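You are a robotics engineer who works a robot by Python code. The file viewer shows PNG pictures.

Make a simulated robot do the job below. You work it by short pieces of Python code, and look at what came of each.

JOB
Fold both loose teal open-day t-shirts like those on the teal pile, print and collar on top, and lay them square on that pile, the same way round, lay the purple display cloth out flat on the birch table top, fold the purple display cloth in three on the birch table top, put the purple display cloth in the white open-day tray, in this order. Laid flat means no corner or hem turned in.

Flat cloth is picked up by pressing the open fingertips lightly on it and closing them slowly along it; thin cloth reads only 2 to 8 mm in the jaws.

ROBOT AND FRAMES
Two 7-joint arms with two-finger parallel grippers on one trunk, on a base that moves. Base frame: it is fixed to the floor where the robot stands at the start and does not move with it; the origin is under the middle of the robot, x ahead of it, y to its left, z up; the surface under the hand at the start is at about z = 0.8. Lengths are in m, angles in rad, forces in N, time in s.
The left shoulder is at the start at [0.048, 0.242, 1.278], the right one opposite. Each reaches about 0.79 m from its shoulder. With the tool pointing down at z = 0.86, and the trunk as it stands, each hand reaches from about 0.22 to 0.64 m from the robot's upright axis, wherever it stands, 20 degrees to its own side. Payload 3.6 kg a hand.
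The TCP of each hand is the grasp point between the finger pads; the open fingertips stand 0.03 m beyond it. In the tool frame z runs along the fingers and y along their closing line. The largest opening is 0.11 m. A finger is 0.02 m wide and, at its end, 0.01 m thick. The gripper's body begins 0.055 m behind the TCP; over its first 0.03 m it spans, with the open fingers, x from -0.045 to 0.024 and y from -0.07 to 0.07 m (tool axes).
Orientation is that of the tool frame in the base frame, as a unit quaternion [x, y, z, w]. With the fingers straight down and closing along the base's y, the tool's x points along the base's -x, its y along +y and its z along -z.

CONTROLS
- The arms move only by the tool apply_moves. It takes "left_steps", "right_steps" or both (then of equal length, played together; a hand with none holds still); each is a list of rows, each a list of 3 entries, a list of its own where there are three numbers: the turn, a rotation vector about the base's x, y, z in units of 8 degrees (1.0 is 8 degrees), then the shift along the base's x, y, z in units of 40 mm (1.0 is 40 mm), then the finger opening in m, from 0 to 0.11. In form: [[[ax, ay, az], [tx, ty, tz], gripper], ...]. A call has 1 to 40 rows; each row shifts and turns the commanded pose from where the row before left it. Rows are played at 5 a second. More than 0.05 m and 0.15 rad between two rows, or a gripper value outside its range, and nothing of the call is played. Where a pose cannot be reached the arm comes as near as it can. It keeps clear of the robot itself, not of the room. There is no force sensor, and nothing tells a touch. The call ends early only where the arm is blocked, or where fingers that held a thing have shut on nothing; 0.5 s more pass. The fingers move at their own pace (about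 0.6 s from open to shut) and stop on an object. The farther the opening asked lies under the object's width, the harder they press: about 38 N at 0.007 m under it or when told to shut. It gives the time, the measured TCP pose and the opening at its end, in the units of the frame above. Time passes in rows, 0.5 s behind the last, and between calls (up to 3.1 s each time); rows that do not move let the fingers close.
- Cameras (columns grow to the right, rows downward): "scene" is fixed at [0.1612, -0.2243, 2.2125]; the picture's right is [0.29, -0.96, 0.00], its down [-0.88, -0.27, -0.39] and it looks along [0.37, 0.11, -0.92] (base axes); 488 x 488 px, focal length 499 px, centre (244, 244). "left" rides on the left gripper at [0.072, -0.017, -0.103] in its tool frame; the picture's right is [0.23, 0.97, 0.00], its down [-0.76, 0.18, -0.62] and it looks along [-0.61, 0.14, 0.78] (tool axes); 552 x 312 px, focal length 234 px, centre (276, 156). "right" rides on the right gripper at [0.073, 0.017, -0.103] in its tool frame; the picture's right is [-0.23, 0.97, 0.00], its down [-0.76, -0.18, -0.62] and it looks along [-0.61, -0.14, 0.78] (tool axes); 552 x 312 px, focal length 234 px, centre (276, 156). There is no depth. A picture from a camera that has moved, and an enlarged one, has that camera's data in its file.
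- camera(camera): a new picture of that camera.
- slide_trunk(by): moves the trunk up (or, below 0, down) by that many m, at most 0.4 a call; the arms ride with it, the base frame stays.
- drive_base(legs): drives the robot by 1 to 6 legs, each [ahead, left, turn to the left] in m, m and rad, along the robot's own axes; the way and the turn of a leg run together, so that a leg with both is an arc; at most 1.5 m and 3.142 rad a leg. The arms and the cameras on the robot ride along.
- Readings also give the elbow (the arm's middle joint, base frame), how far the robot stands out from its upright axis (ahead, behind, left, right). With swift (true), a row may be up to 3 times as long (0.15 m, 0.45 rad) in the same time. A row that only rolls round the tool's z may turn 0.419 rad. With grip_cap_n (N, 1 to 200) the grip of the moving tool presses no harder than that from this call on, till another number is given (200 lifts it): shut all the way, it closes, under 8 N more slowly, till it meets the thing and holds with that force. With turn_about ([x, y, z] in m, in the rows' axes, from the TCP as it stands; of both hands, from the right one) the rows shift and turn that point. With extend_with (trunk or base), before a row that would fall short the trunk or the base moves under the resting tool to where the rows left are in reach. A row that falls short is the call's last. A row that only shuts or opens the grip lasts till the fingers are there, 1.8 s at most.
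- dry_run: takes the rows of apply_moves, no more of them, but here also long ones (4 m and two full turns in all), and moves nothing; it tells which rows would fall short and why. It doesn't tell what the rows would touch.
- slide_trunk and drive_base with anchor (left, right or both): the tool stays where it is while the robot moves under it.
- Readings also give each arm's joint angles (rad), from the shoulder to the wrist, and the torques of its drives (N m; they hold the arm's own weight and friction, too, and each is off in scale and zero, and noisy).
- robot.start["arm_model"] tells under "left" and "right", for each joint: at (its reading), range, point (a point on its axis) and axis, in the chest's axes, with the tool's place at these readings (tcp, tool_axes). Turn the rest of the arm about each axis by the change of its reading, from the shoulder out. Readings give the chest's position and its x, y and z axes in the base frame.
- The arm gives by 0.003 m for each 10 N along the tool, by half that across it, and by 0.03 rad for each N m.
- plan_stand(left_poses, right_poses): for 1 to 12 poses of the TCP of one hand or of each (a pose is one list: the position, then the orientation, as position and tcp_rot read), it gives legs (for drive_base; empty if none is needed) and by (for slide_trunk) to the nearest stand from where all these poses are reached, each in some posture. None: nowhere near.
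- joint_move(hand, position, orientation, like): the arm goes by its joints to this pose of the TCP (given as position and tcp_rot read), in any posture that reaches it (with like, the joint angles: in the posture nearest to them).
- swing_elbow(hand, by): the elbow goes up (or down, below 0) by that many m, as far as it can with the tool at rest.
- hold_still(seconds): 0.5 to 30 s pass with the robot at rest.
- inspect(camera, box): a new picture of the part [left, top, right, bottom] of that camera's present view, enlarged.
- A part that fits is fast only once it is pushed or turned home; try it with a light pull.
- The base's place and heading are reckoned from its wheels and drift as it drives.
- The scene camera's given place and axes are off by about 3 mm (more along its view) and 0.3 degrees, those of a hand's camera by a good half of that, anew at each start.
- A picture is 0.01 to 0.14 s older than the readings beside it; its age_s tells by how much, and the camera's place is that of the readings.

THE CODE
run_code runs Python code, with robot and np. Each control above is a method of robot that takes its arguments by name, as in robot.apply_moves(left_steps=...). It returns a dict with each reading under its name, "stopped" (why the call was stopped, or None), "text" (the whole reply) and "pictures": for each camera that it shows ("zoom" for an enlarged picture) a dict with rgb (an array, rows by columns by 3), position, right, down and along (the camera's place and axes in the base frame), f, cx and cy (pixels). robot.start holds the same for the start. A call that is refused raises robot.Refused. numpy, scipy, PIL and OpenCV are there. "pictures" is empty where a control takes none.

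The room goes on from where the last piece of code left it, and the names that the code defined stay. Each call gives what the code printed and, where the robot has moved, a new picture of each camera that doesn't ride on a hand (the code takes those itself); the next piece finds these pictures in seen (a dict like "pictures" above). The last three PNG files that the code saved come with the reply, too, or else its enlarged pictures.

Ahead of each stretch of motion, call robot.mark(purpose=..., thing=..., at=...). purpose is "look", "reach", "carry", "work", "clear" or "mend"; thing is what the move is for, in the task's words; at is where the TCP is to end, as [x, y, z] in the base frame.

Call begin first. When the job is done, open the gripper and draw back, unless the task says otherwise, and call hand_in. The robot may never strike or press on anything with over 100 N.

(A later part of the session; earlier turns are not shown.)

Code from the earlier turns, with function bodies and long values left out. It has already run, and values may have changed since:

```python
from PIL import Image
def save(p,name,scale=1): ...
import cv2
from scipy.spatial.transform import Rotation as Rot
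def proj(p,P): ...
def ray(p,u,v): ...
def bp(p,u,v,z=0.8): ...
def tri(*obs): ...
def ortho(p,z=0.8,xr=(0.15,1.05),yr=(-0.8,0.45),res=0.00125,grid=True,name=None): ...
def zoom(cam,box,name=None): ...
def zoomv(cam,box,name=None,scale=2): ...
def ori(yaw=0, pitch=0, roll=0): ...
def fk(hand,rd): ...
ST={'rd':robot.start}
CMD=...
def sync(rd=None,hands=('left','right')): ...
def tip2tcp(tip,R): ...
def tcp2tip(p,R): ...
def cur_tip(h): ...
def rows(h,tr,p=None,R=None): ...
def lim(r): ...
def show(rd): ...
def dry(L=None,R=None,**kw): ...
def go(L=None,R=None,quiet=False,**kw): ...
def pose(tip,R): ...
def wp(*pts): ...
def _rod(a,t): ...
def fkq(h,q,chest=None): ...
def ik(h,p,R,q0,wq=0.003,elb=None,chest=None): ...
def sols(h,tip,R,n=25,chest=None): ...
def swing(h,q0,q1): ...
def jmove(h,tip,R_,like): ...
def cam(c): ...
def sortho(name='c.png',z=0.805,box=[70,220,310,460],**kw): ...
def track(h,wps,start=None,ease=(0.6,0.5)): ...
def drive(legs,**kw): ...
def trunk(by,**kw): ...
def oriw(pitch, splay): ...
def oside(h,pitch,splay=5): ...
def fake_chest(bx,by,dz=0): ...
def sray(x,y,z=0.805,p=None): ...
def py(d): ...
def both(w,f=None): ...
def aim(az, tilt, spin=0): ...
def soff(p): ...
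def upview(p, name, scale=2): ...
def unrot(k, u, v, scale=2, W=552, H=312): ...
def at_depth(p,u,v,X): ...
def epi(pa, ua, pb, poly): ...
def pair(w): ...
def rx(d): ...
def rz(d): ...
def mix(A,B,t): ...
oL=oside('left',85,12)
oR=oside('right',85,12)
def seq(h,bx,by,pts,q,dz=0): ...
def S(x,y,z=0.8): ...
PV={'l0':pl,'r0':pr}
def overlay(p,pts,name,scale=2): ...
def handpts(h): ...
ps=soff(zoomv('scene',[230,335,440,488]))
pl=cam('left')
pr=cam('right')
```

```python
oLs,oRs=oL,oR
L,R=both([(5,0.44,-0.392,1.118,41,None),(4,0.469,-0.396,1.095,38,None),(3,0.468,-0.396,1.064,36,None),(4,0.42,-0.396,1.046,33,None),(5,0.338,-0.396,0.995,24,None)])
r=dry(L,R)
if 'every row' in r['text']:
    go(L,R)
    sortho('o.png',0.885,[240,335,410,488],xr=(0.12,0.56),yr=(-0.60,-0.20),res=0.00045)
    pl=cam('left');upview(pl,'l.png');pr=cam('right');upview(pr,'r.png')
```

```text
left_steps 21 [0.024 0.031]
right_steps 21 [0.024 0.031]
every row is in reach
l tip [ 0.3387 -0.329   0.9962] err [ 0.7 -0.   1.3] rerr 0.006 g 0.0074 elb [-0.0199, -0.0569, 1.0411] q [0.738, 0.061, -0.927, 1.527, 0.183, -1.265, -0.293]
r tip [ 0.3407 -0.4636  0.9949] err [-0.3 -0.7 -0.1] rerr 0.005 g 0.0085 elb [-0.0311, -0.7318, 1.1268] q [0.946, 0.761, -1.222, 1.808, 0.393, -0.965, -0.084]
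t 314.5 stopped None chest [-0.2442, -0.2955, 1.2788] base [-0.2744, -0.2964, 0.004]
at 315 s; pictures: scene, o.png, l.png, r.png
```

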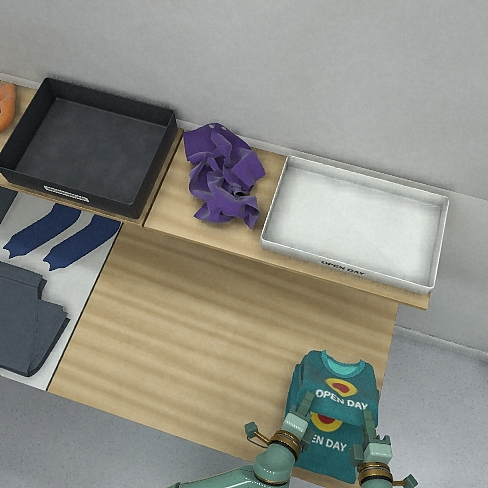

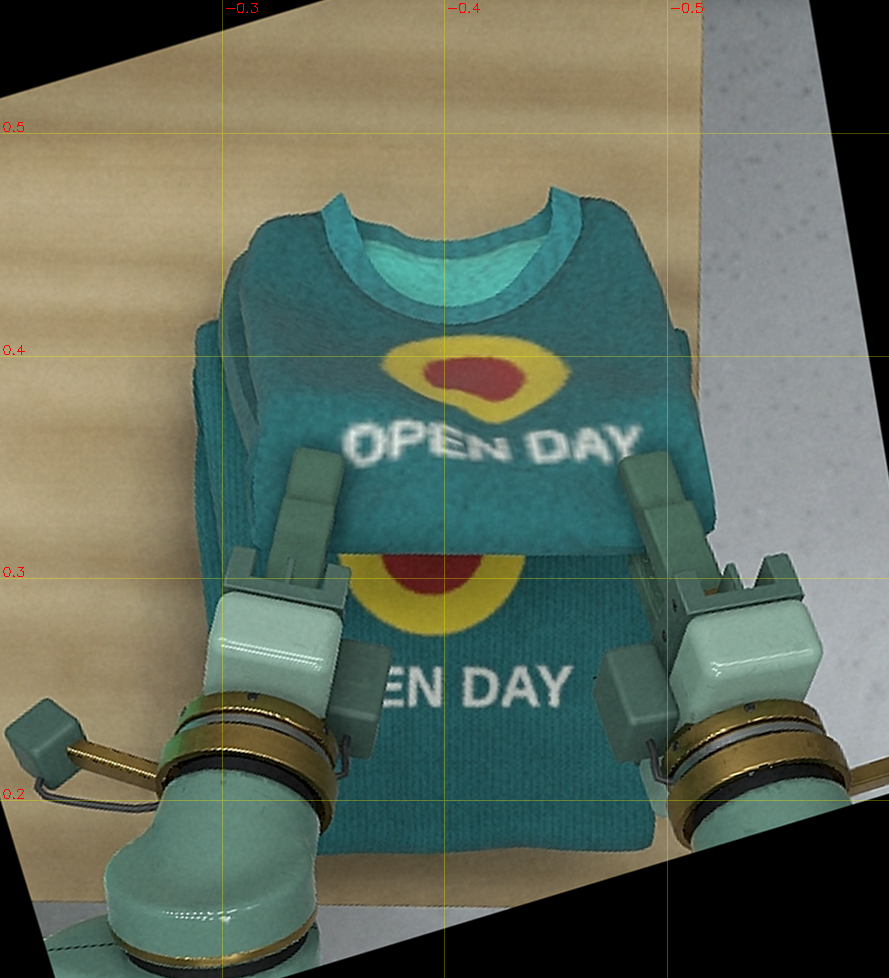

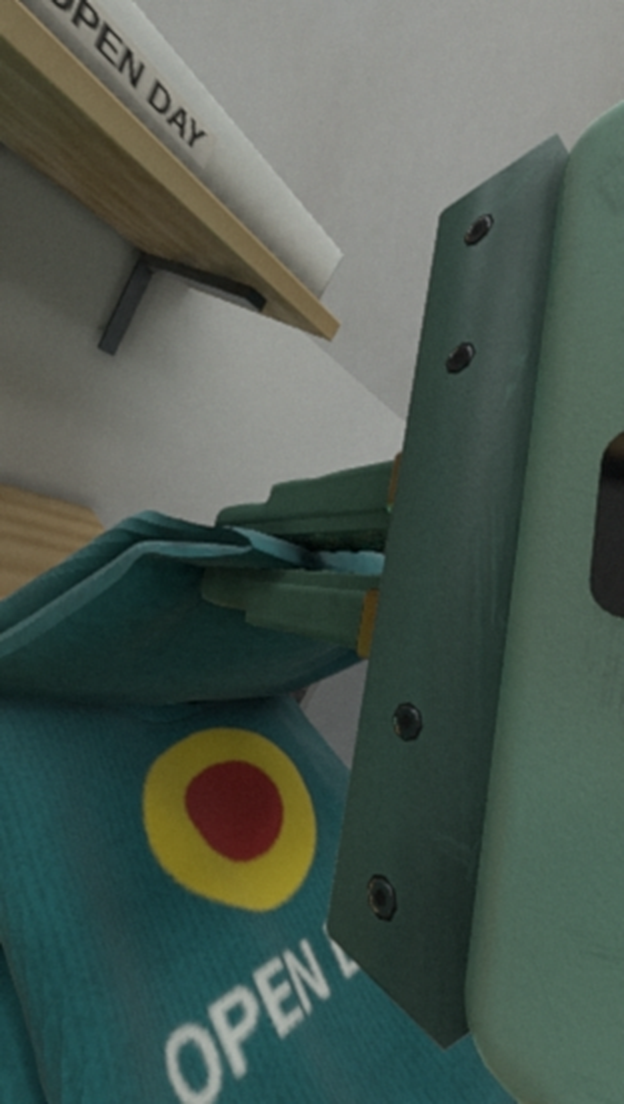

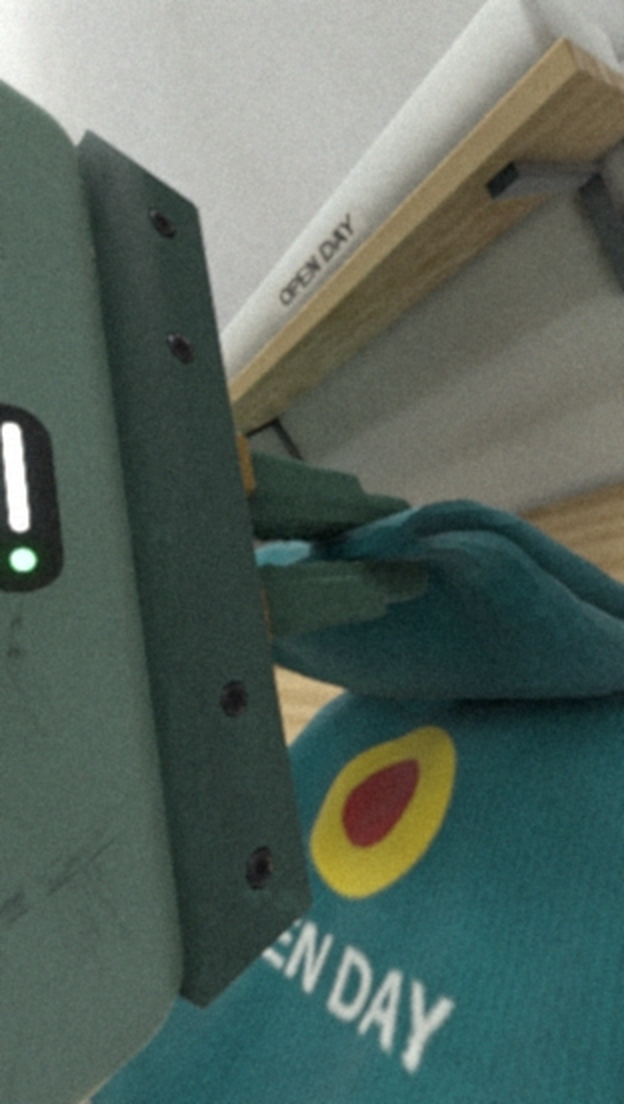

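```python
L,R=both([(4,0.275,-0.395,0.945,16,None),(4,0.229,-0.395,0.899,9,None)])
r=dry(L,R)
if 'every row' in r['text']:
    go(L,R)
    sortho('o.png',0.89,[240,335,410,488],xr=(0.12,0.56),yr=(-0.60,-0.20),res=0.00045)
    pl=cam('left');upview(pl,'l.png');pr=cam('right');upview(pr,'r.png')
```

```text
left_steps 8 [0.024 0.035]
right_steps 8 [0.024 0.035]
every row is in reach
l tip [ 0.2284 -0.3283  0.9005] err [-0.6 -0.2  1.4] rerr 0.003 g 0.0074 elb [-0.1161, -0.028, 0.9849] q [0.4, 0.166, -1.15, 1.569, -0.63, -1.077, 0.159]
r tip [ 0.2315 -0.4625  0.8993] err [-0.4 -0.7  0.2] rerr 0.005 g 0.0087 elb [-0.132, -0.7331, 1.05] q [0.415, 0.761, -1.159, 1.845, -0.63, -0.911, 0.408]
t 317.2 stopped None chest [-0.2447, -0.2953, 1.2783] base [-0.2744, -0.2964, 0.004]
at 317 s; pictures: scene, o.png, l.png, r.png
```

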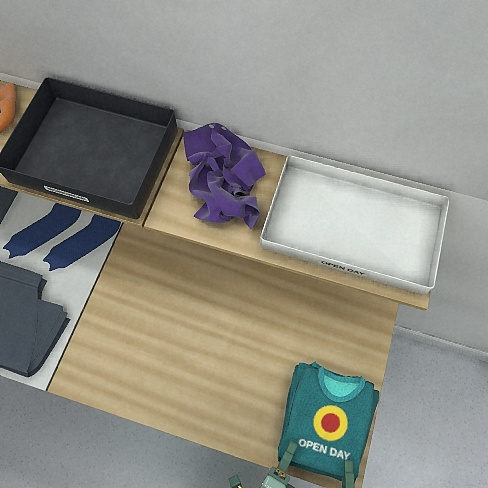

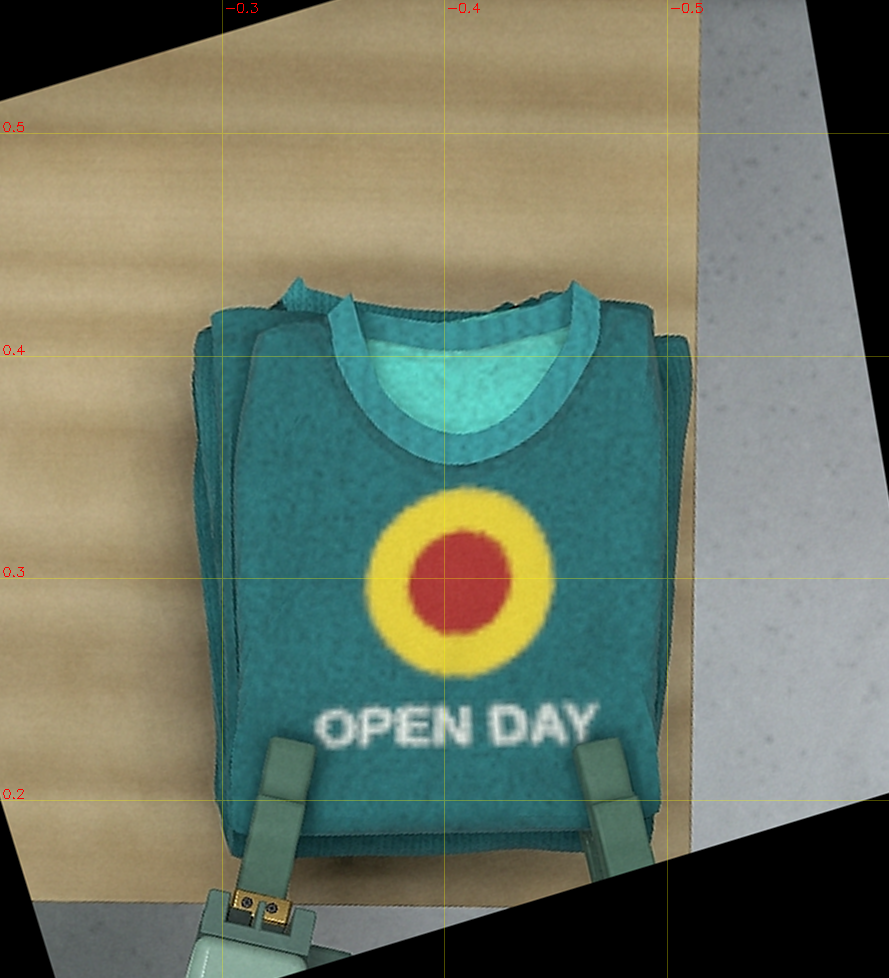

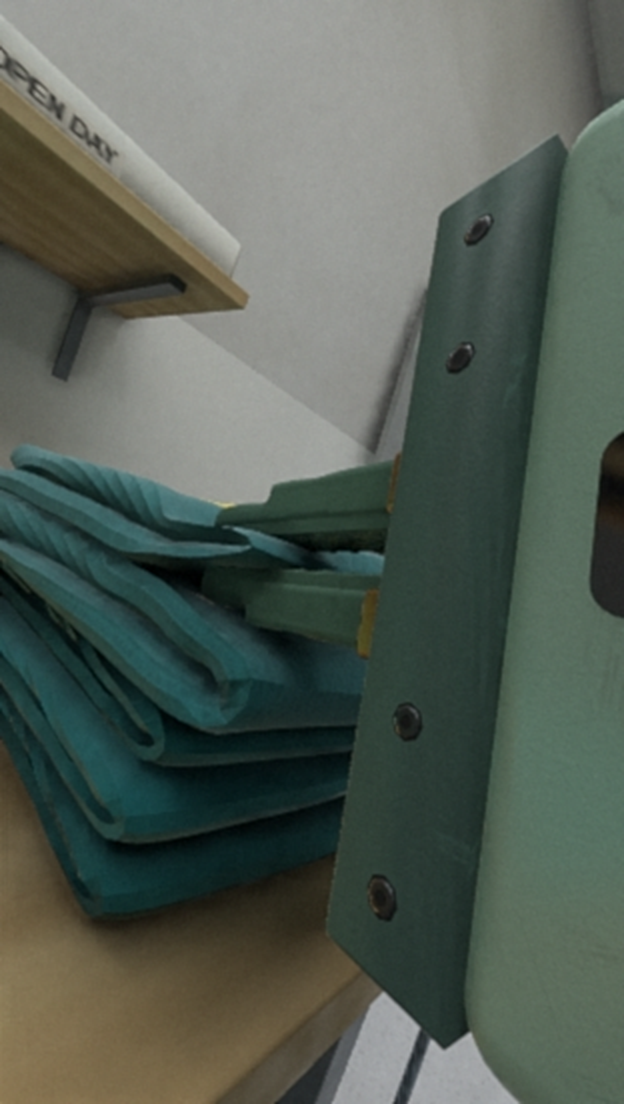

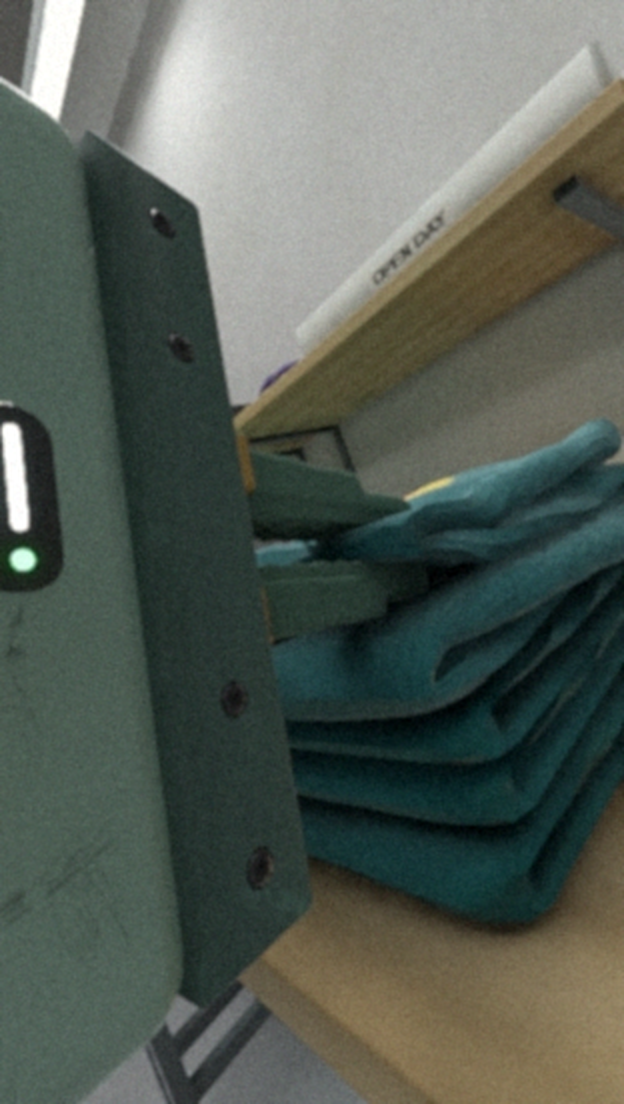

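```python
robot.mark(purpose='clear',thing='second folded teal t-shirt',at=[0.12,-0.33,0.92])
L,R=both([(3,0.228,-0.395,0.908,9,0.027),(1,0.226,-0.395,0.908,9,0.027),(5,0.15,-0.395,0.912,11,0.03)])
r=dry(L,R)
if 'every row' in r['text']:
    go(L,R)
    sortho('o.png',0.89,[240,335,410,488],xr=(0.12,0.56),yr=(-0.60,-0.20),res=0.00045)
    pl=cam('left');upview(pl,'l.png');pr=cam('right');upview(pr,'r.png')
```

```text
left_steps 9 [0.02  0.007]
right_steps 9 [0.02  0.007]
every row is in reach
l tip [ 0.1498 -0.3285  0.9129] err [-0.2 -0.4  0.9] rerr 0.003 g 0.0304 elb [-0.1641, -0.0129, 0.9721] q [0.241, 0.215, -1.194, 1.815, -0.614, -1.241, 0.101]
r tip [ 0.1522 -0.4626  0.9127] err [-0.8 -0.7  0.7] rerr 0.005 g 0.0297 elb [-0.173, -0.7579, 1.0602] q [0.258, 0.869, -1.178, 2.098, -0.62, -1.084, 0.408]
t 319.6 stopped None chest [-0.2446, -0.2954, 1.2783] base [-0.2744, -0.2964, 0.004]
at 320 s; pictures: scene, o.png, l.png, r.png
```

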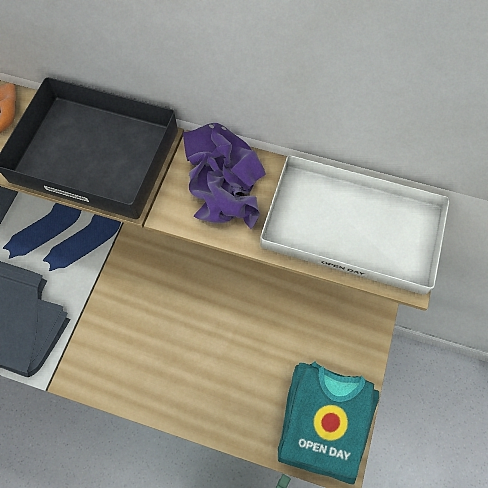

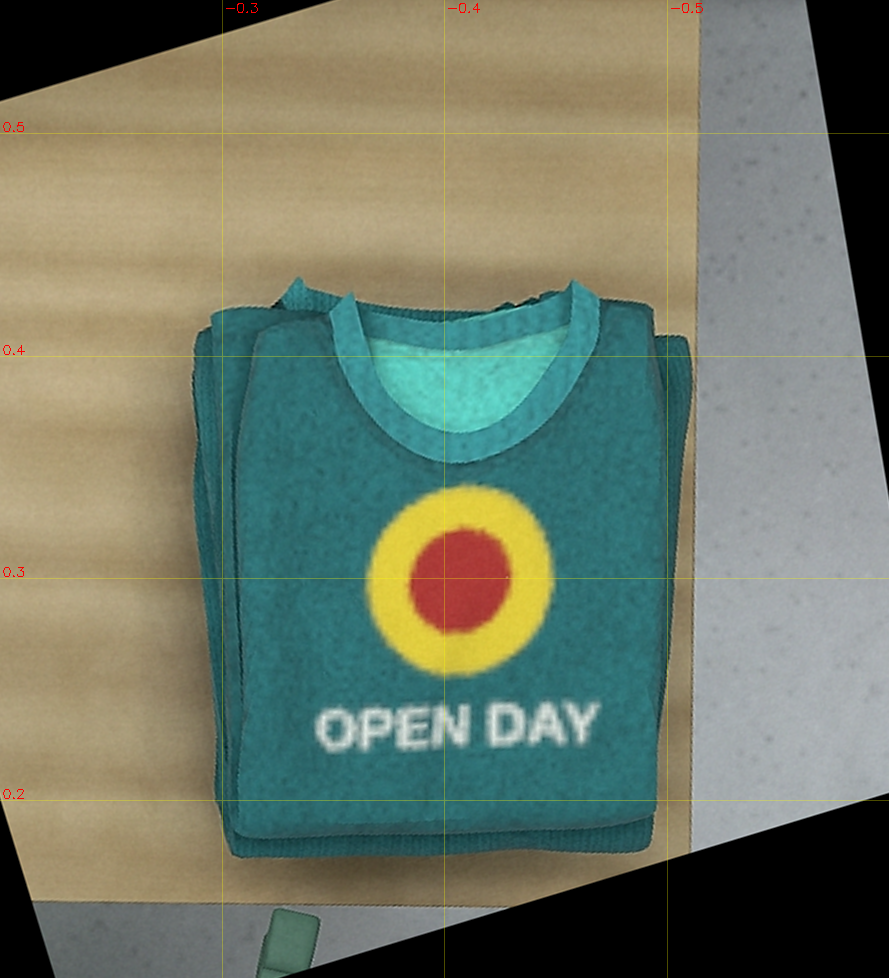

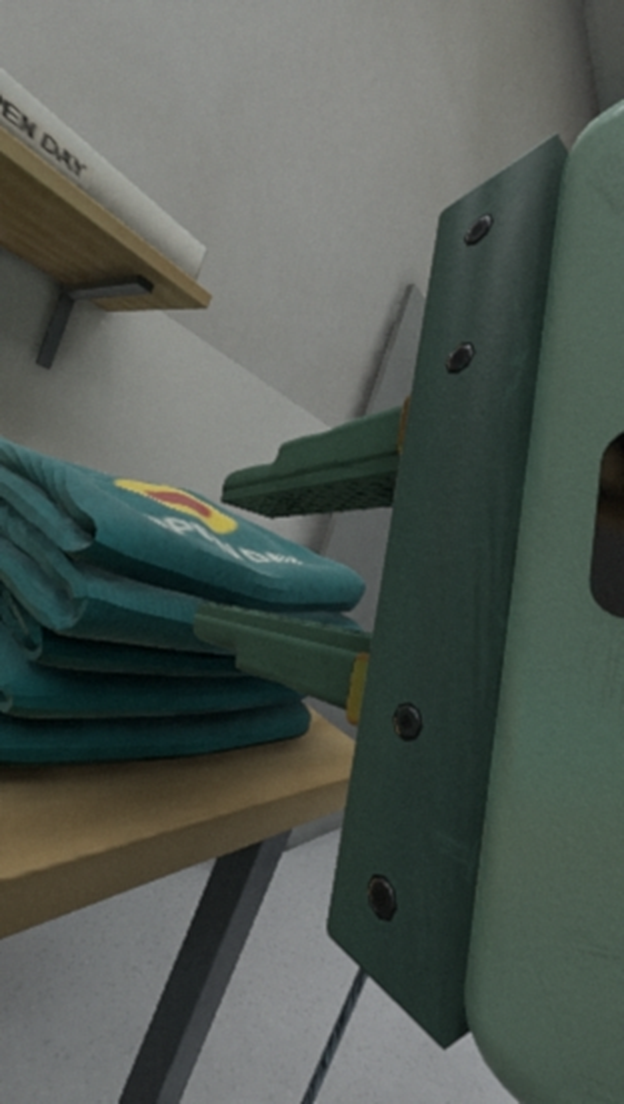

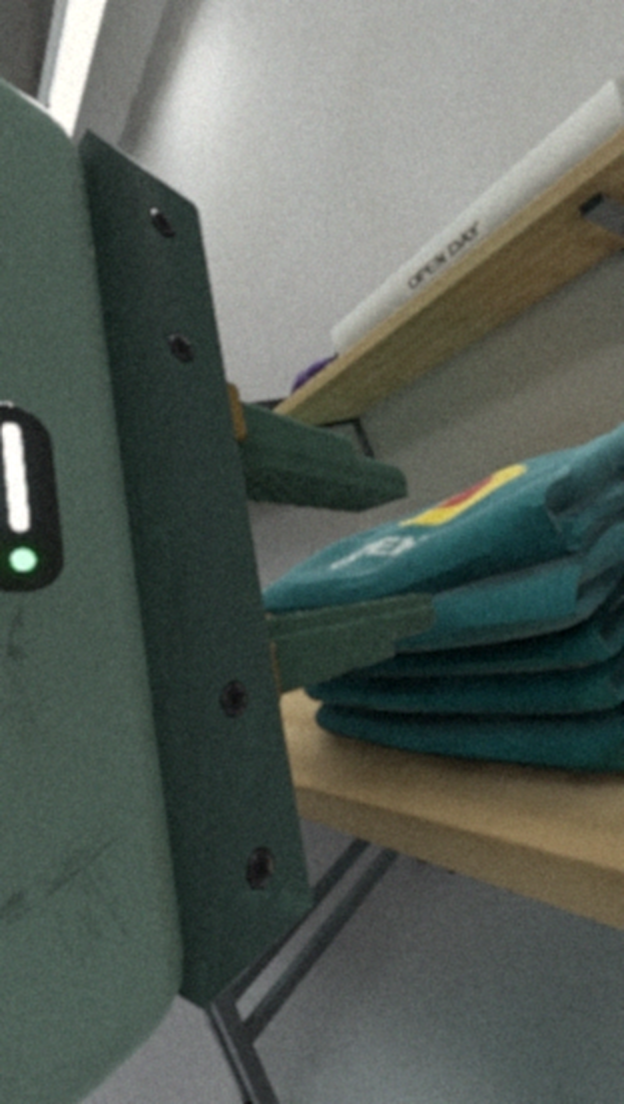

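```python
s=PV['s'];l=PV['lz'];r_=PV['rz']
print('NL',tri((s,211/2,822/2),(l,724/2,116/2),(r_,860/2,520/2)))
print('NR l',tri((s,679/2,929/2),(l,440/2,553/2)))
for uv in [(450,145),(565,165),(410,85),(260,150)]:
    print('NR r',uv,tri((s,679/2,929/2),(r_,uv[0]/2,uv[1]/2)))
ps=soff(zoomv('scene',[130,100,460,330],'s.png',2))
print(ps['rgb'].shape)
```

```text
NL (array([0.63588526, 0.04950001, 1.13796023]), [array([-1.7, -4.8]), array([-7.6,  5.7]), array([2.8, 2.2])])
NR l (array([ 0.63550929, -0.0934924 ,  1.1526219 ]), [array([-3. , -4.1]), array([-4. ,  2.1])])
NR r (450, 145) (array([ 0.6312284 , -0.09759564,  1.1586809 ]), [array([ 1.8, -0.1]), array([2.2, 2.2])])
NR r (565, 165) (array([ 0.63484485, -0.08881889,  1.14334582]), [array([-11.3,   1.5]), array([-12.5, -12.5])])
NR r (410, 85) (array([ 0.63425017, -0.10314882,  1.15628   ]), [array([12.6, -0.4]), array([14.9, 15.7])])
NR r (260, 150) (array([ 0.62176796, -0.10858179,  1.18565396]), [array([16.6, -0.3]), array([22.1, 21.3])])
(488, 488, 3)
at 320 s; pictures: s.png
```

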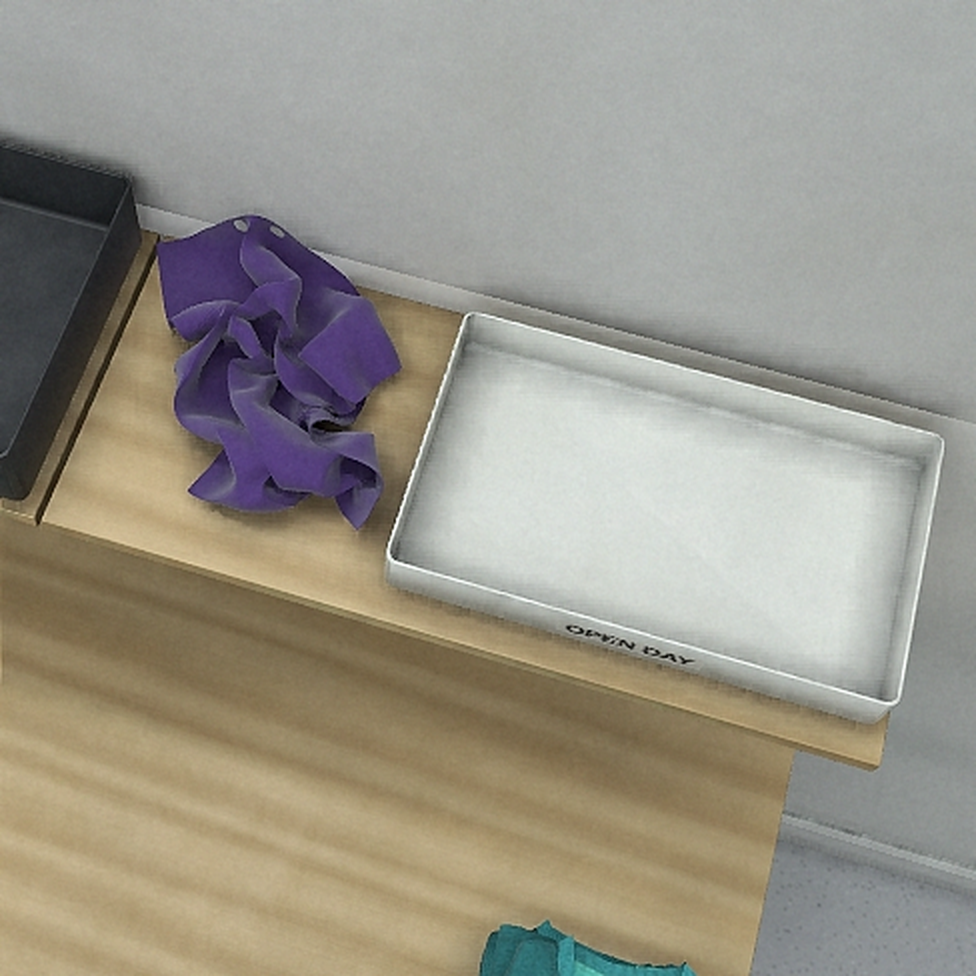

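```python
print('shelf front', [bp(ps,u/2,v/2,1.137).round(3) for u,v in [(42,520),(300,594),(879,762)]])
print('shelf back', [bp(ps,u/2,v/2,1.137).round(3) for u,v in [(160,236),(440,310)]])
# tray rim near-left corner from scene and the right hand picture
print('rim NL',tri((ps,388/2,555/2),(r_,240/2,142/2)))
print('rim NL',tri((ps,388/2,555/2),(r_,240/2,142/2),(l,655/2,490/2)))
for z in (1.19,1.20): print(z,[bp(ps,u/2,v/2,z).round(3) for u,v in [(386,558),(466,312),(945,437),(899,708)]])
print('base NL',bp(ps,388/2,583/2,1.137).round(3),'base NR',bp(ps,886/2,722/2,1.137).round(3))
# NL corner: front edge and ridge
print('NL front edge',[epi(s,(u/2,v/2),r_,np.array([(860,520),(800,445),(745,405),(735,385),(690,320),(650,297)])/2) for u,v in [(250,845),(300,868),(370,880)]])
print('NL side edge',[epi(s,(u/2,v/2),l,np.array([(724,116),(730,160),(740,190),(790,195)])/2) for u,v in [(250,782),(290,735),(310,712)]])
print('NL ridge',[epi(s,(u/2,v/2),l,np.array([(724,116),(695,165),(688,220),(695,300),(740,340),(800,320)])/2) for u,v in [(270,835),(320,820),(342,780),(325,720)]])
print('NR lower edge',[epi(s,(u/2,v/2),r_,np.array([(450,145),(520,148),(565,165),(570,200),(650,270)])/2) for u,v in [(655,905),(630,875),(620,840)]])
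print('NR upper edge',[epi(s,(u/2,v/2),r_,np.array([(450,145),(350,140),(270,138),(260,160),(300,225),(385,295)])/2) for u,v in [(700,890),(725,850),(746,810),(735,770),(620,720)]])
```

```text
shelf front [array([0.575, 0.151, 1.137]), array([ 0.574, -0.066,  1.137]), array([ 0.571, -0.523,  1.137])]
shelf back [array([0.862, 0.153, 1.137]), array([ 0.859, -0.102,  1.137])]
rim NL (array([ 0.60429941, -0.12712862,  1.18814476]), [array([-0.5,  0. ]), array([-2.1, -1.9])])
rim NL (array([ 0.64296808, -0.09438609,  1.17988799]), [array([-14. , -25.3]), array([56.3, 32.2]), array([-75.2,  55.3])])
1.19 [array([ 0.601, -0.127,  1.19 ]), array([ 0.829, -0.129,  1.19 ]), array([ 0.827, -0.517,  1.19 ]), array([ 0.595, -0.516,  1.19 ])]
1.2 [array([ 0.597, -0.128,  1.2  ]), array([ 0.823, -0.13 ,  1.2  ]), array([ 0.821, -0.514,  1.2  ]), array([ 0.591, -0.513,  1.2  ])]
base NL [ 0.603 -0.13   1.137] base NR [ 0.603 -0.523  1.137]
NL front edge [(array([0.628, 0.034, 1.14 ]), np.float64(0.3)), (array([0.625, 0.017, 1.141]), np.float64(0.3)), (array([ 0.627, -0.004,  1.143]), np.float64(0.0))]
NL side edge [(array([0.643, 0.038, 1.152]), np.float64(2.6)), (array([0.663, 0.034, 1.149]), np.float64(4.0)), (array([0.672, 0.031, 1.148]), np.float64(4.7))]
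NL ridge [(array([0.616, 0.02 , 1.18 ]), np.float64(0.0)), (array([0.633, 0.014, 1.162]), np.float64(5.7)), (array([0.647, 0.011, 1.161]), np.float64(2.5)), (array([0.675, 0.026, 1.138]), np.float64(0.0))]
NR lower edge [(array([ 0.642, -0.086,  1.146]), np.float64(0.0)), (array([ 0.651, -0.076,  1.14 ]), np.float64(0.0)), (array([ 0.663, -0.069,  1.138]), np.float64(0.0))]
NR upper edge [(array([ 0.642, -0.099,  1.164]), np.float64(0.0)), (array([ 0.652, -0.104,  1.173]), np.float64(0.0)), (array([ 0.662, -0.107,  1.181]), np.float64(0.3)), (array([ 0.675, -0.1  ,  1.177]), np.float64(0.0)), (array([ 0.676, -0.065,  1.187]), np.float64(0.0))]
at 320 s; pictures: none, as the robot has not moved
```

```python
print('black tray base corner',bp(ps,20/2,500/2,1.137).round(3),bp(ps,140/2,245/2,1.137).round(3))
for z in (1.23,1.25): print(bp(ps,5/2,455/2,z).round(3),bp(ps,131/2,178/2,z).round(3))
gL=aim(-58,42,-180);gR=aim(-8,55,180)
tL=np.array([0.642,0.031,1.144]);tR=np.array([0.658,-0.093,1.153])
qL=np.array(ST['rd']['left_joint angles']);qR=np.array(ST['rd']['right_joint angles'])
for bx in(-0.04,-0.02):
    print(bx)
    d=np.array([bx+0.2744,0.276,0])
    seq('left',bx,-0.02,[(np.array([0.2,-0.28,1.05])+d,aim(-25,65,-125)),([0.53,0.09,1.25],aim(-45,48,-170)),(tL,gL)],qL)
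    seq('right',bx,-0.02,[(np.array([0.2,-0.42,1.05])+d,aim(5,65,130)),([0.53,-0.09,1.24],aim(-5,55,175)),(tR,gR)],qR)
print(robot.plan_stand(left_poses=[pose(tL,gL)],right_poses=[pose(tR,gR)])['text'])
```

```text
black tray base corner [0.587 0.175 1.137] [0.848 0.166 1.137]
[0.582 0.165 1.23 ] [0.848 0.162 1.23 ]
[0.573 0.157 1.25 ] [0.834 0.154 1.25 ]
-0.04
l [ 0.434 -0.004  1.05 ] e 0.0000 [ 0.82  0.53 -1.23  2.24  0.38 -1.49 -0.69] elb [0.21 0.36 1.07] wr [0.25 0.08 1.14]
l [0.53 0.09 1.25] e 0.0000 [ 1.41  0.65 -0.83  1.78  1.78 -1.63 -2.27] elb [0.27 0.39 1.23] wr [0.41 0.21 1.4 ]
l [0.642 0.031 1.144] e 0.0200 [ 1.31  0.19 -0.67  1.08  1.57 -1.67 -2.99] elb [0.31 0.26 1.2 ] wr [0.55 0.15 1.31]
r [ 0.434 -0.144  1.05 ] e 0.0000 [ 0.7   0.68 -1.14  2.37  0.38 -1.81 -0.51] elb [ 0.17 -0.44  1.07] wr [ 0.24 -0.16  1.14]
r [ 0.53 -0.09  1.24] e 0.0000 [ 1.45  0.3  -1.05  1.89  1.41 -2.41 -0.95] elb [ 0.31 -0.33  1.23] wr [ 0.35 -0.07  1.37]
r [ 0.658 -0.093  1.153] e 0.0000 [ 1.46  0.22 -1.27  1.33  0.94 -1.67 -1.45] elb [ 0.32 -0.3   1.23] wr [ 0.48 -0.07  1.28]
-0.02
l [ 0.454 -0.004  1.05 ] e 0.0000 [ 0.82  0.53 -1.23  2.24  0.38 -1.49 -0.69] elb [0.23 0.36 1.07] wr [0.27 0.08 1.14]
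l [0.53 0.09 1.25] e 0.0000 [ 1.37  0.66 -0.79  1.87  1.79 -1.68 -2.2 ] elb [0.28 0.4  1.23] wr [0.41 0.21 1.4 ]
l [0.642 0.031 1.144] e 0.0085 [ 1.26  0.18 -0.59  1.16  1.57 -1.75 -2.99] elb [0.32 0.26 1.18] wr [0.56 0.15 1.31]
r [ 0.454 -0.144  1.05 ] e 0.0000 [ 0.7   0.68 -1.14  2.37  0.38 -1.81 -0.51] elb [ 0.19 -0.44  1.07] wr [ 0.26 -0.16  1.14]
r [ 0.53 -0.09  1.24] e 0.0000 [ 1.52  0.34 -1.14  1.97  1.52 -2.44 -0.82] elb [ 0.33 -0.34  1.25] wr [ 0.35 -0.07  1.37]
r [ 0.658 -0.093  1.153] e 0.0000 [ 1.49  0.27 -1.34  1.44  1.01 -1.73 -1.35] elb [ 0.34 -0.32  1.24] wr [ 0.48 -0.07  1.28]
legs: [[0.3, 0.225, 0.0]]
by: -0.1
at 320 s; pictures: scene
```

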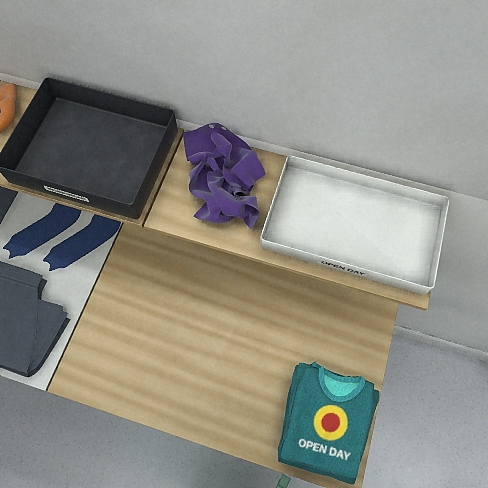

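```python
gL=aim(-52,42,0);gR=aim(-6,55,180)
robot.mark(purpose='reach',thing='near corners of the purple display cloth',at=[0.63,0.047,1.166])
R0l=CMD['left']['R'];R0r=CMD['right']['R']
L=track('left',[(4,[0.16,-0.305,0.99],mix(R0l,gL,0.22),0.04),(6,[0.25,-0.225,1.15],mix(R0l,gL,0.68),0.05),(5,[0.296,-0.176,1.24],gL,0.06)])
R=track('right',[(4,[0.165,-0.45,0.99],mix(R0r,gR,0.22),0.03),(6,[0.255,-0.40,1.15],mix(R0r,gR,0.68),0.03),(5,[0.296,-0.361,1.235],gR,0.03)])
r=dry(L,R)
```

```text
left_steps 15 [0.04  0.105]
right_steps 15 [0.037 0.117]
every row is in reach
at 320 s; pictures: scene
```

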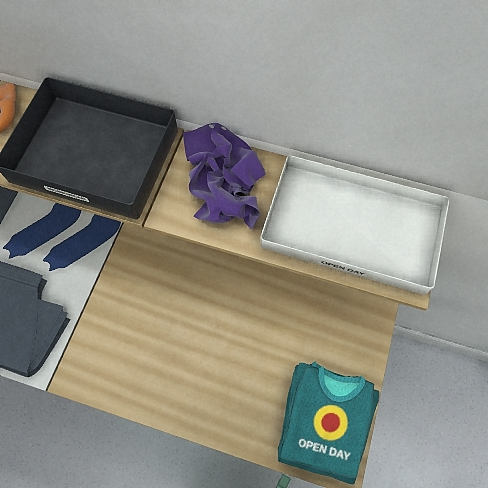

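```python
go(L,R)
drive([[0.08,0.18,0],[0.175,0.096,-0.004]])
pl=cam('left');save(pl,'l.png',2);pr=cam('right');save(pr,'r.png',2)
ps=soff(zoomv('scene',[130,130,310,310]))
overlay(ps,handpts('left')+handpts('right'),'s.png')
```

```text
l tip [ 0.2956 -0.1762  1.241 ] err [-0.3 -0.2  1. ] rerr 0.002 g 0.0584 elb [0.0591, 0.0149, 1.166] q [1.185, 0.244, -0.274, 1.658, 1.927, -2.447, 0.784]
r tip [ 0.296  -0.3616  1.2346] err [ 0.1 -0.6 -0.2] rerr 0.007 g 0.0297 elb [0.0789, -0.6001, 1.2361] q [1.47, 0.288, -1.091, 1.876, 1.419, -2.41, -1.0]
t 323.1 stopped None chest [-0.2445, -0.2955, 1.2788] base [-0.2744, -0.2964, 0.004]
l tip [0.5454 0.0993 1.2412] err [0. 0. 0.] rerr 0.000 g 0.0584 elb [0.3079, 0.2891, 1.166] q [1.185, 0.243, -0.274, 1.658, 1.923, -2.447, 0.782]
r tip [ 0.5452 -0.0861  1.2352] err [0. 0. 0.] rerr 0.000 g 0.0297 elb [0.3291, -0.3259, 1.236] q [1.47, 0.29, -1.089, 1.88, 1.419, -2.41, -0.998]
t 327.8 stopped None chest [0.0047, -0.0211, 1.2786] base [-0.0243, -0.0191, 0.005]
at 328 s; pictures: scene, l.png, r.png, s.png
```

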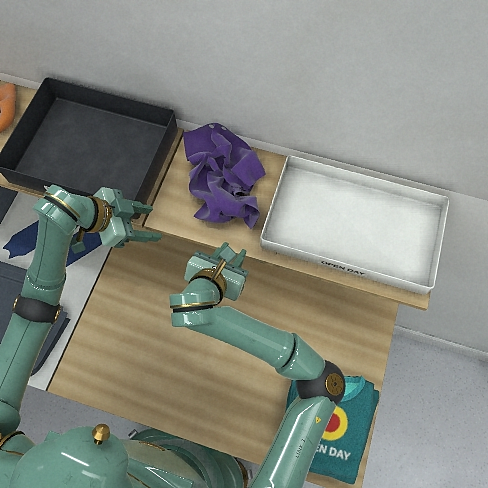

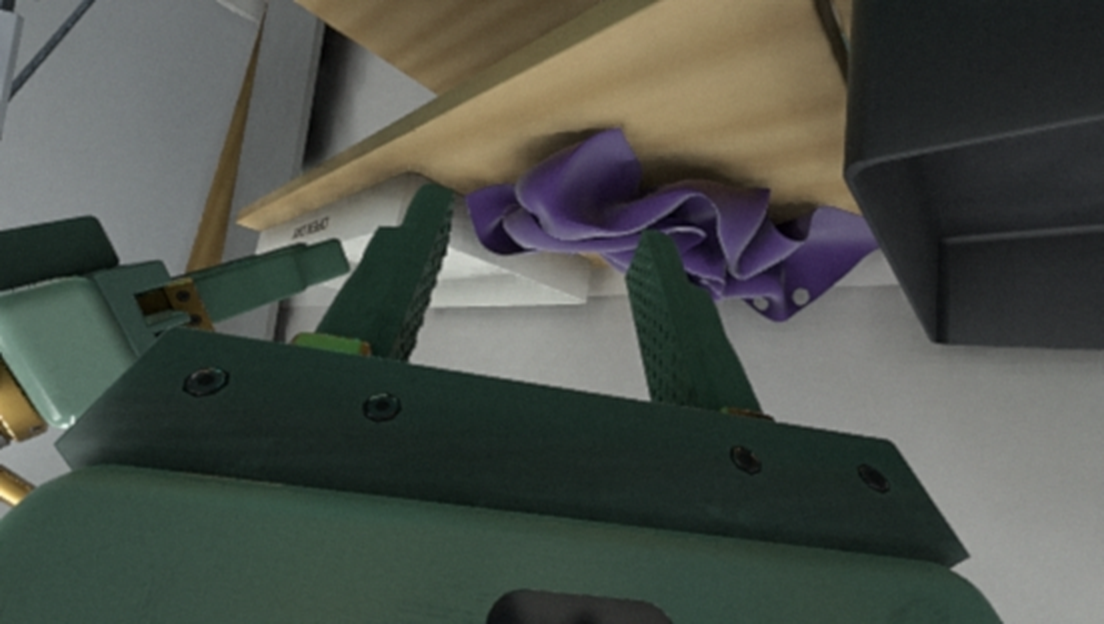

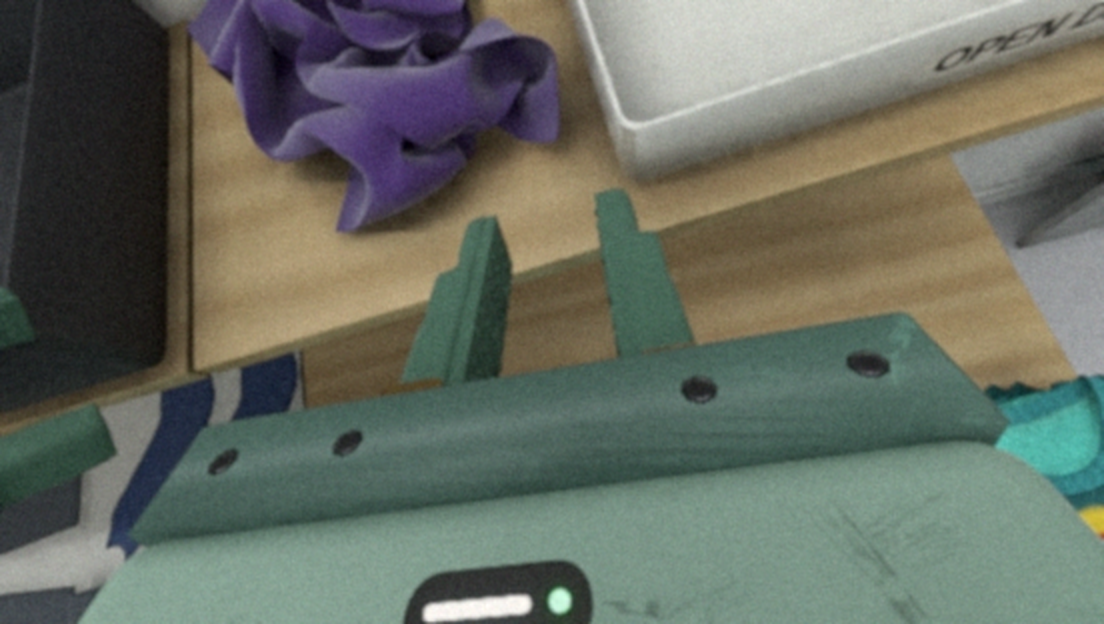

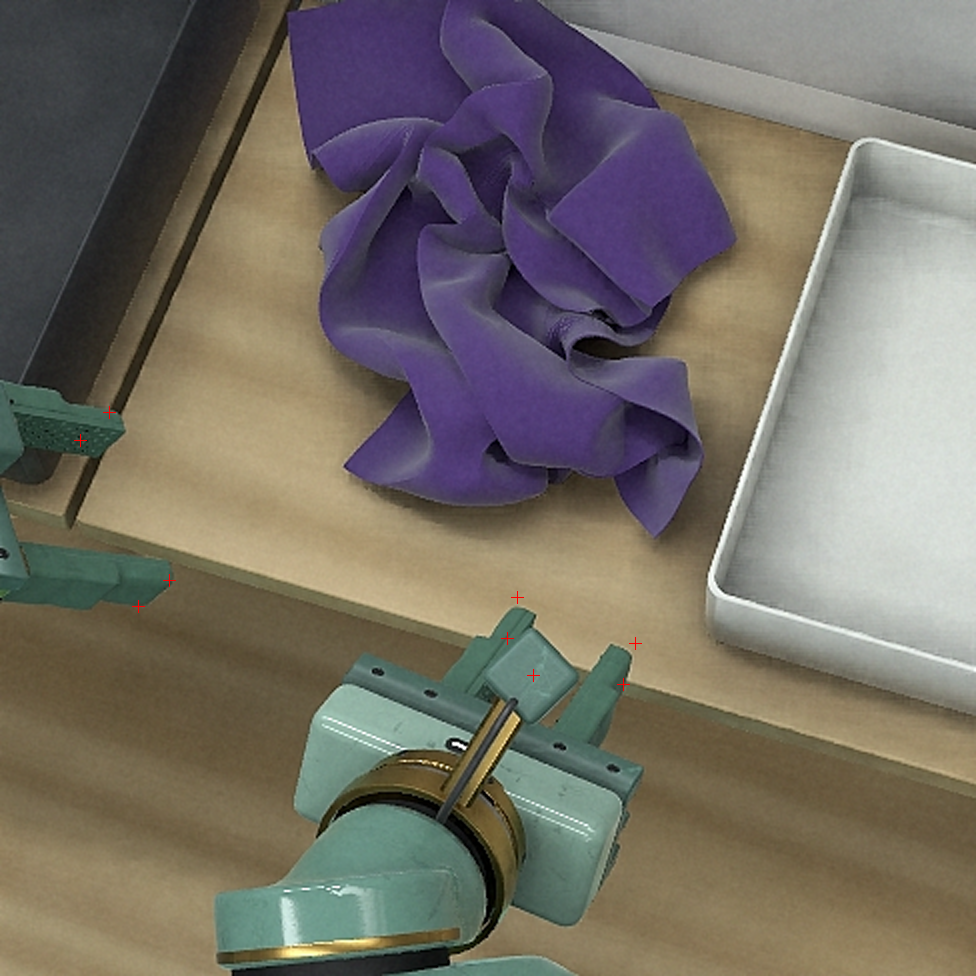

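```python
lz=zoomv('left',[220,45,360,135],'lz.png',2);rz_=zoomv('right',[150,0,340,125],'rz.png',2)
print('NL hands',tri((pl,621/2,129/2),(pr,337/2,231/2)))
print('NL all',tri((pl,621/2,129/2),(pr,337/2,231/2),(ps,344/2,467/2)))
print('NR hands',tri((pl,468/2,195/2),(pr,556/2,141/2)))
print('NR all',tri((pl,468/2,195/2),(pr,556/2,141/2),(ps,656/2,536/2)))
print('tray rim',bp(pr,630/2,126/2,1.189).round(3),bp(ps,711/2,588/2,1.189).round(3))
print('shelf seam',tri((pr,192/2,372/2),(ps,78/2,522/2)))
```

```text
NL hands (array([0.63872795, 0.04872546, 1.1364904 ]), [array([0.6, 0.9]), array([0.7, 0.8])])
NL all (array([0.63665449, 0.0485811 , 1.13674401]), [array([-0.6,  0.3]), array([0.9, 2.2]), array([ 0.3, -3.2])])
NR hands (array([ 0.64149178, -0.09504645,  1.14872011]), [array([0.6, 0.7]), array([0.7, 1.1])])
NR all (array([ 0.63927917, -0.09462978,  1.14902275]), [array([-0.4,  0.3]), array([0.7, 2.7]), array([ 0.5, -3.4])])
tray rim [ 0.608 -0.128  1.189] [ 0.602 -0.128  1.189]
shelf seam (array([0.57537284, 0.15004149, 1.13844695]), [array([0.3, 1.2]), array([ 0.6, -1.6])])
at 328 s; pictures: lz.png, rz.png
```

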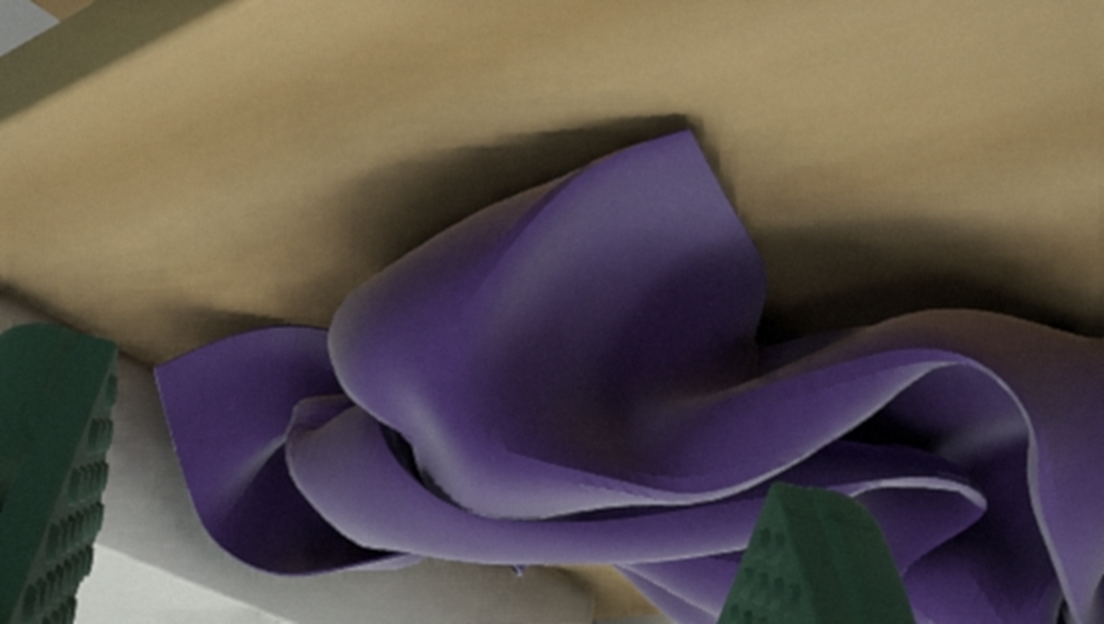

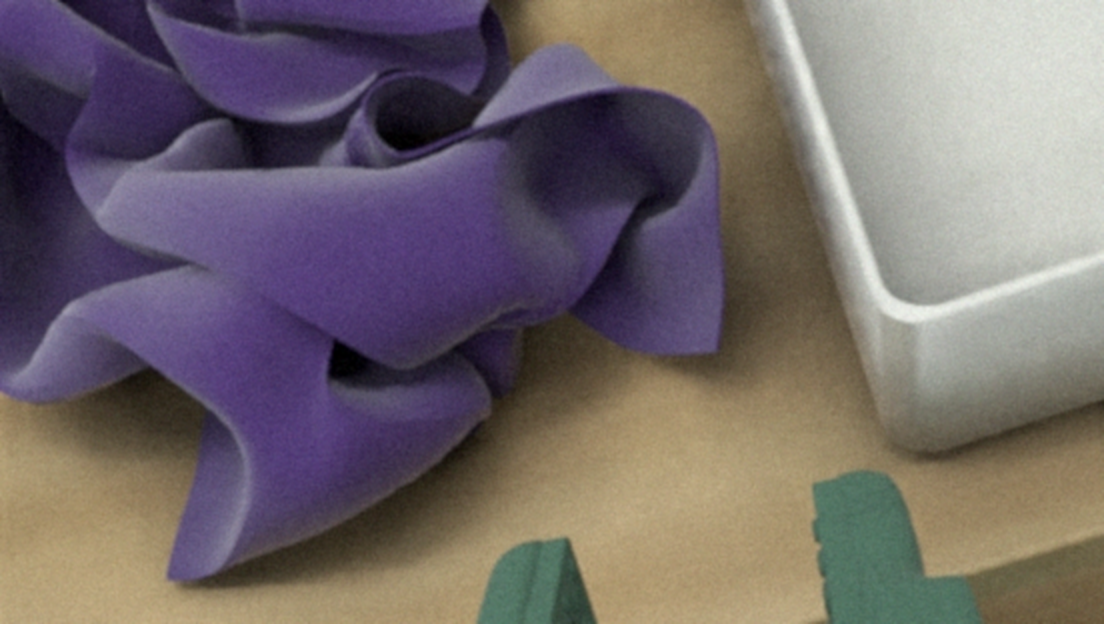

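```python
def E(pa,pts,pb,poly): return [epi(pa,(u/2,v/2),pb,np.array(poly)/2) for u,v in pts]
print(tri((lz,690/2,130/2),(rz_,168/2,578/2)),tri((lz,157/2,369/2),(rz_,717/2,351/2)))
print('NR up',E(lz,[(175,440),(192,505),(230,560)],rz_,[(717,351),(720,250),(716,150),(690,105)]))
print('NR low',E(rz_,[(670,353),(630,350),(580,320)],lz,[(157,369),(210,343),(260,328),(330,328)]))
print('NL side',E(lz,[(725,195),(765,275)],rz_,[(168,578),(205,415),(215,370)]))
print('NL front',E(rz_,[(215,577),(280,548),(350,518)],lz,[(690,130),(600,160),(500,200),(350,295)]))
print('NL ridge',E(rz_,[(235,555),(250,480),(225,425)],lz,[(690,130),(600,175),(540,230),(480,320),(480,400),(520,460)]))
print('NL side scene',E(ps,[(375,432),(410,390)],lz,[(690,130),(765,275),(755,370)]))
print('NL front scene',E(ps,[(370,481),(410,495),(470,505)],rz_,[(168,578),(215,577),(350,518),(490,410)]))
```

```text
(array([0.63778632, 0.04887422, 1.13666081]), [array([2.8, 4.7]), array([2.5, 3. ])]) (array([ 0.64018689, -0.09518511,  1.15059201]), [array([2.3, 2.7]), array([1.8, 3.1])])
NR up [(array([ 0.65 , -0.099,  1.162]), np.float64(0.3)), (array([ 0.661, -0.104,  1.173]), np.float64(0.1)), (array([ 0.675, -0.104,  1.182]), np.float64(0.2))]
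NR low [(array([ 0.659, -0.084,  1.133]), np.float64(0.0)), (array([ 0.663, -0.075,  1.133]), np.float64(0.0)), (array([ 0.667, -0.066,  1.137]), np.float64(14.3))]
NL side [(array([0.653, 0.045, 1.137]), np.float64(0.1)), (array([0.682, 0.036, 1.137]), np.float64(0.1))]
NL front [(array([0.637, 0.039, 1.135]), np.float64(0.1)), (array([0.642, 0.023, 1.131]), np.float64(0.0)), (array([0.645, 0.004, 1.13 ]), np.float64(0.0))]
NL ridge [(array([0.645, 0.036, 1.129]), np.float64(0.0)), (array([0.635, 0.009, 1.168]), np.float64(0.2)), (array([0.643, 0.008, 1.178]), np.float64(0.2))]
NL side scene [(array([0.656, 0.041, 1.133]), np.float64(0.2)), (array([0.681, 0.033, 1.132]), np.float64(0.2))]
NL front scene [(array([0.616, 0.027, 1.17 ]), np.float64(0.0)), (array([0.615, 0.008, 1.17 ]), np.float64(0.1)), (array([ 0.616, -0.019,  1.174]), np.float64(0.0))]
at 328 s; pictures: none, as the robot has not moved
```

```python
hood=[(400,365),(480,330),(560,315),(590,280),(615,235),(640,200),(680,200),(700,165)]
print(E(ps,[(500,455),(560,467),(612,476),(640,460),(665,449),(690,447)],rz_,hood))
s2=soff(zoomv('scene',[222,185,272,235],'s2.png',2))
r2=zoomv('right',[225,10,295,80],'r2.png',2)
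l2=zoomv('left',[228,80,278,130],'l2.png',2)
```

```text
[(array([ 0.642, -0.028,  1.177]), np.float64(4.7)), (array([ 0.64 , -0.051,  1.183]), np.float64(0.1)), (array([ 0.643, -0.073,  1.182]), np.float64(0.0)), (array([ 0.654, -0.082,  1.181]), np.float64(0.0)), (array([ 0.665, -0.09 ,  1.174]), np.float64(0.1)), (array([ 0.673, -0.099,  1.167]), np.float64(0.0))]
at 328 s; pictures: s2.png, r2.png, l2.png
```

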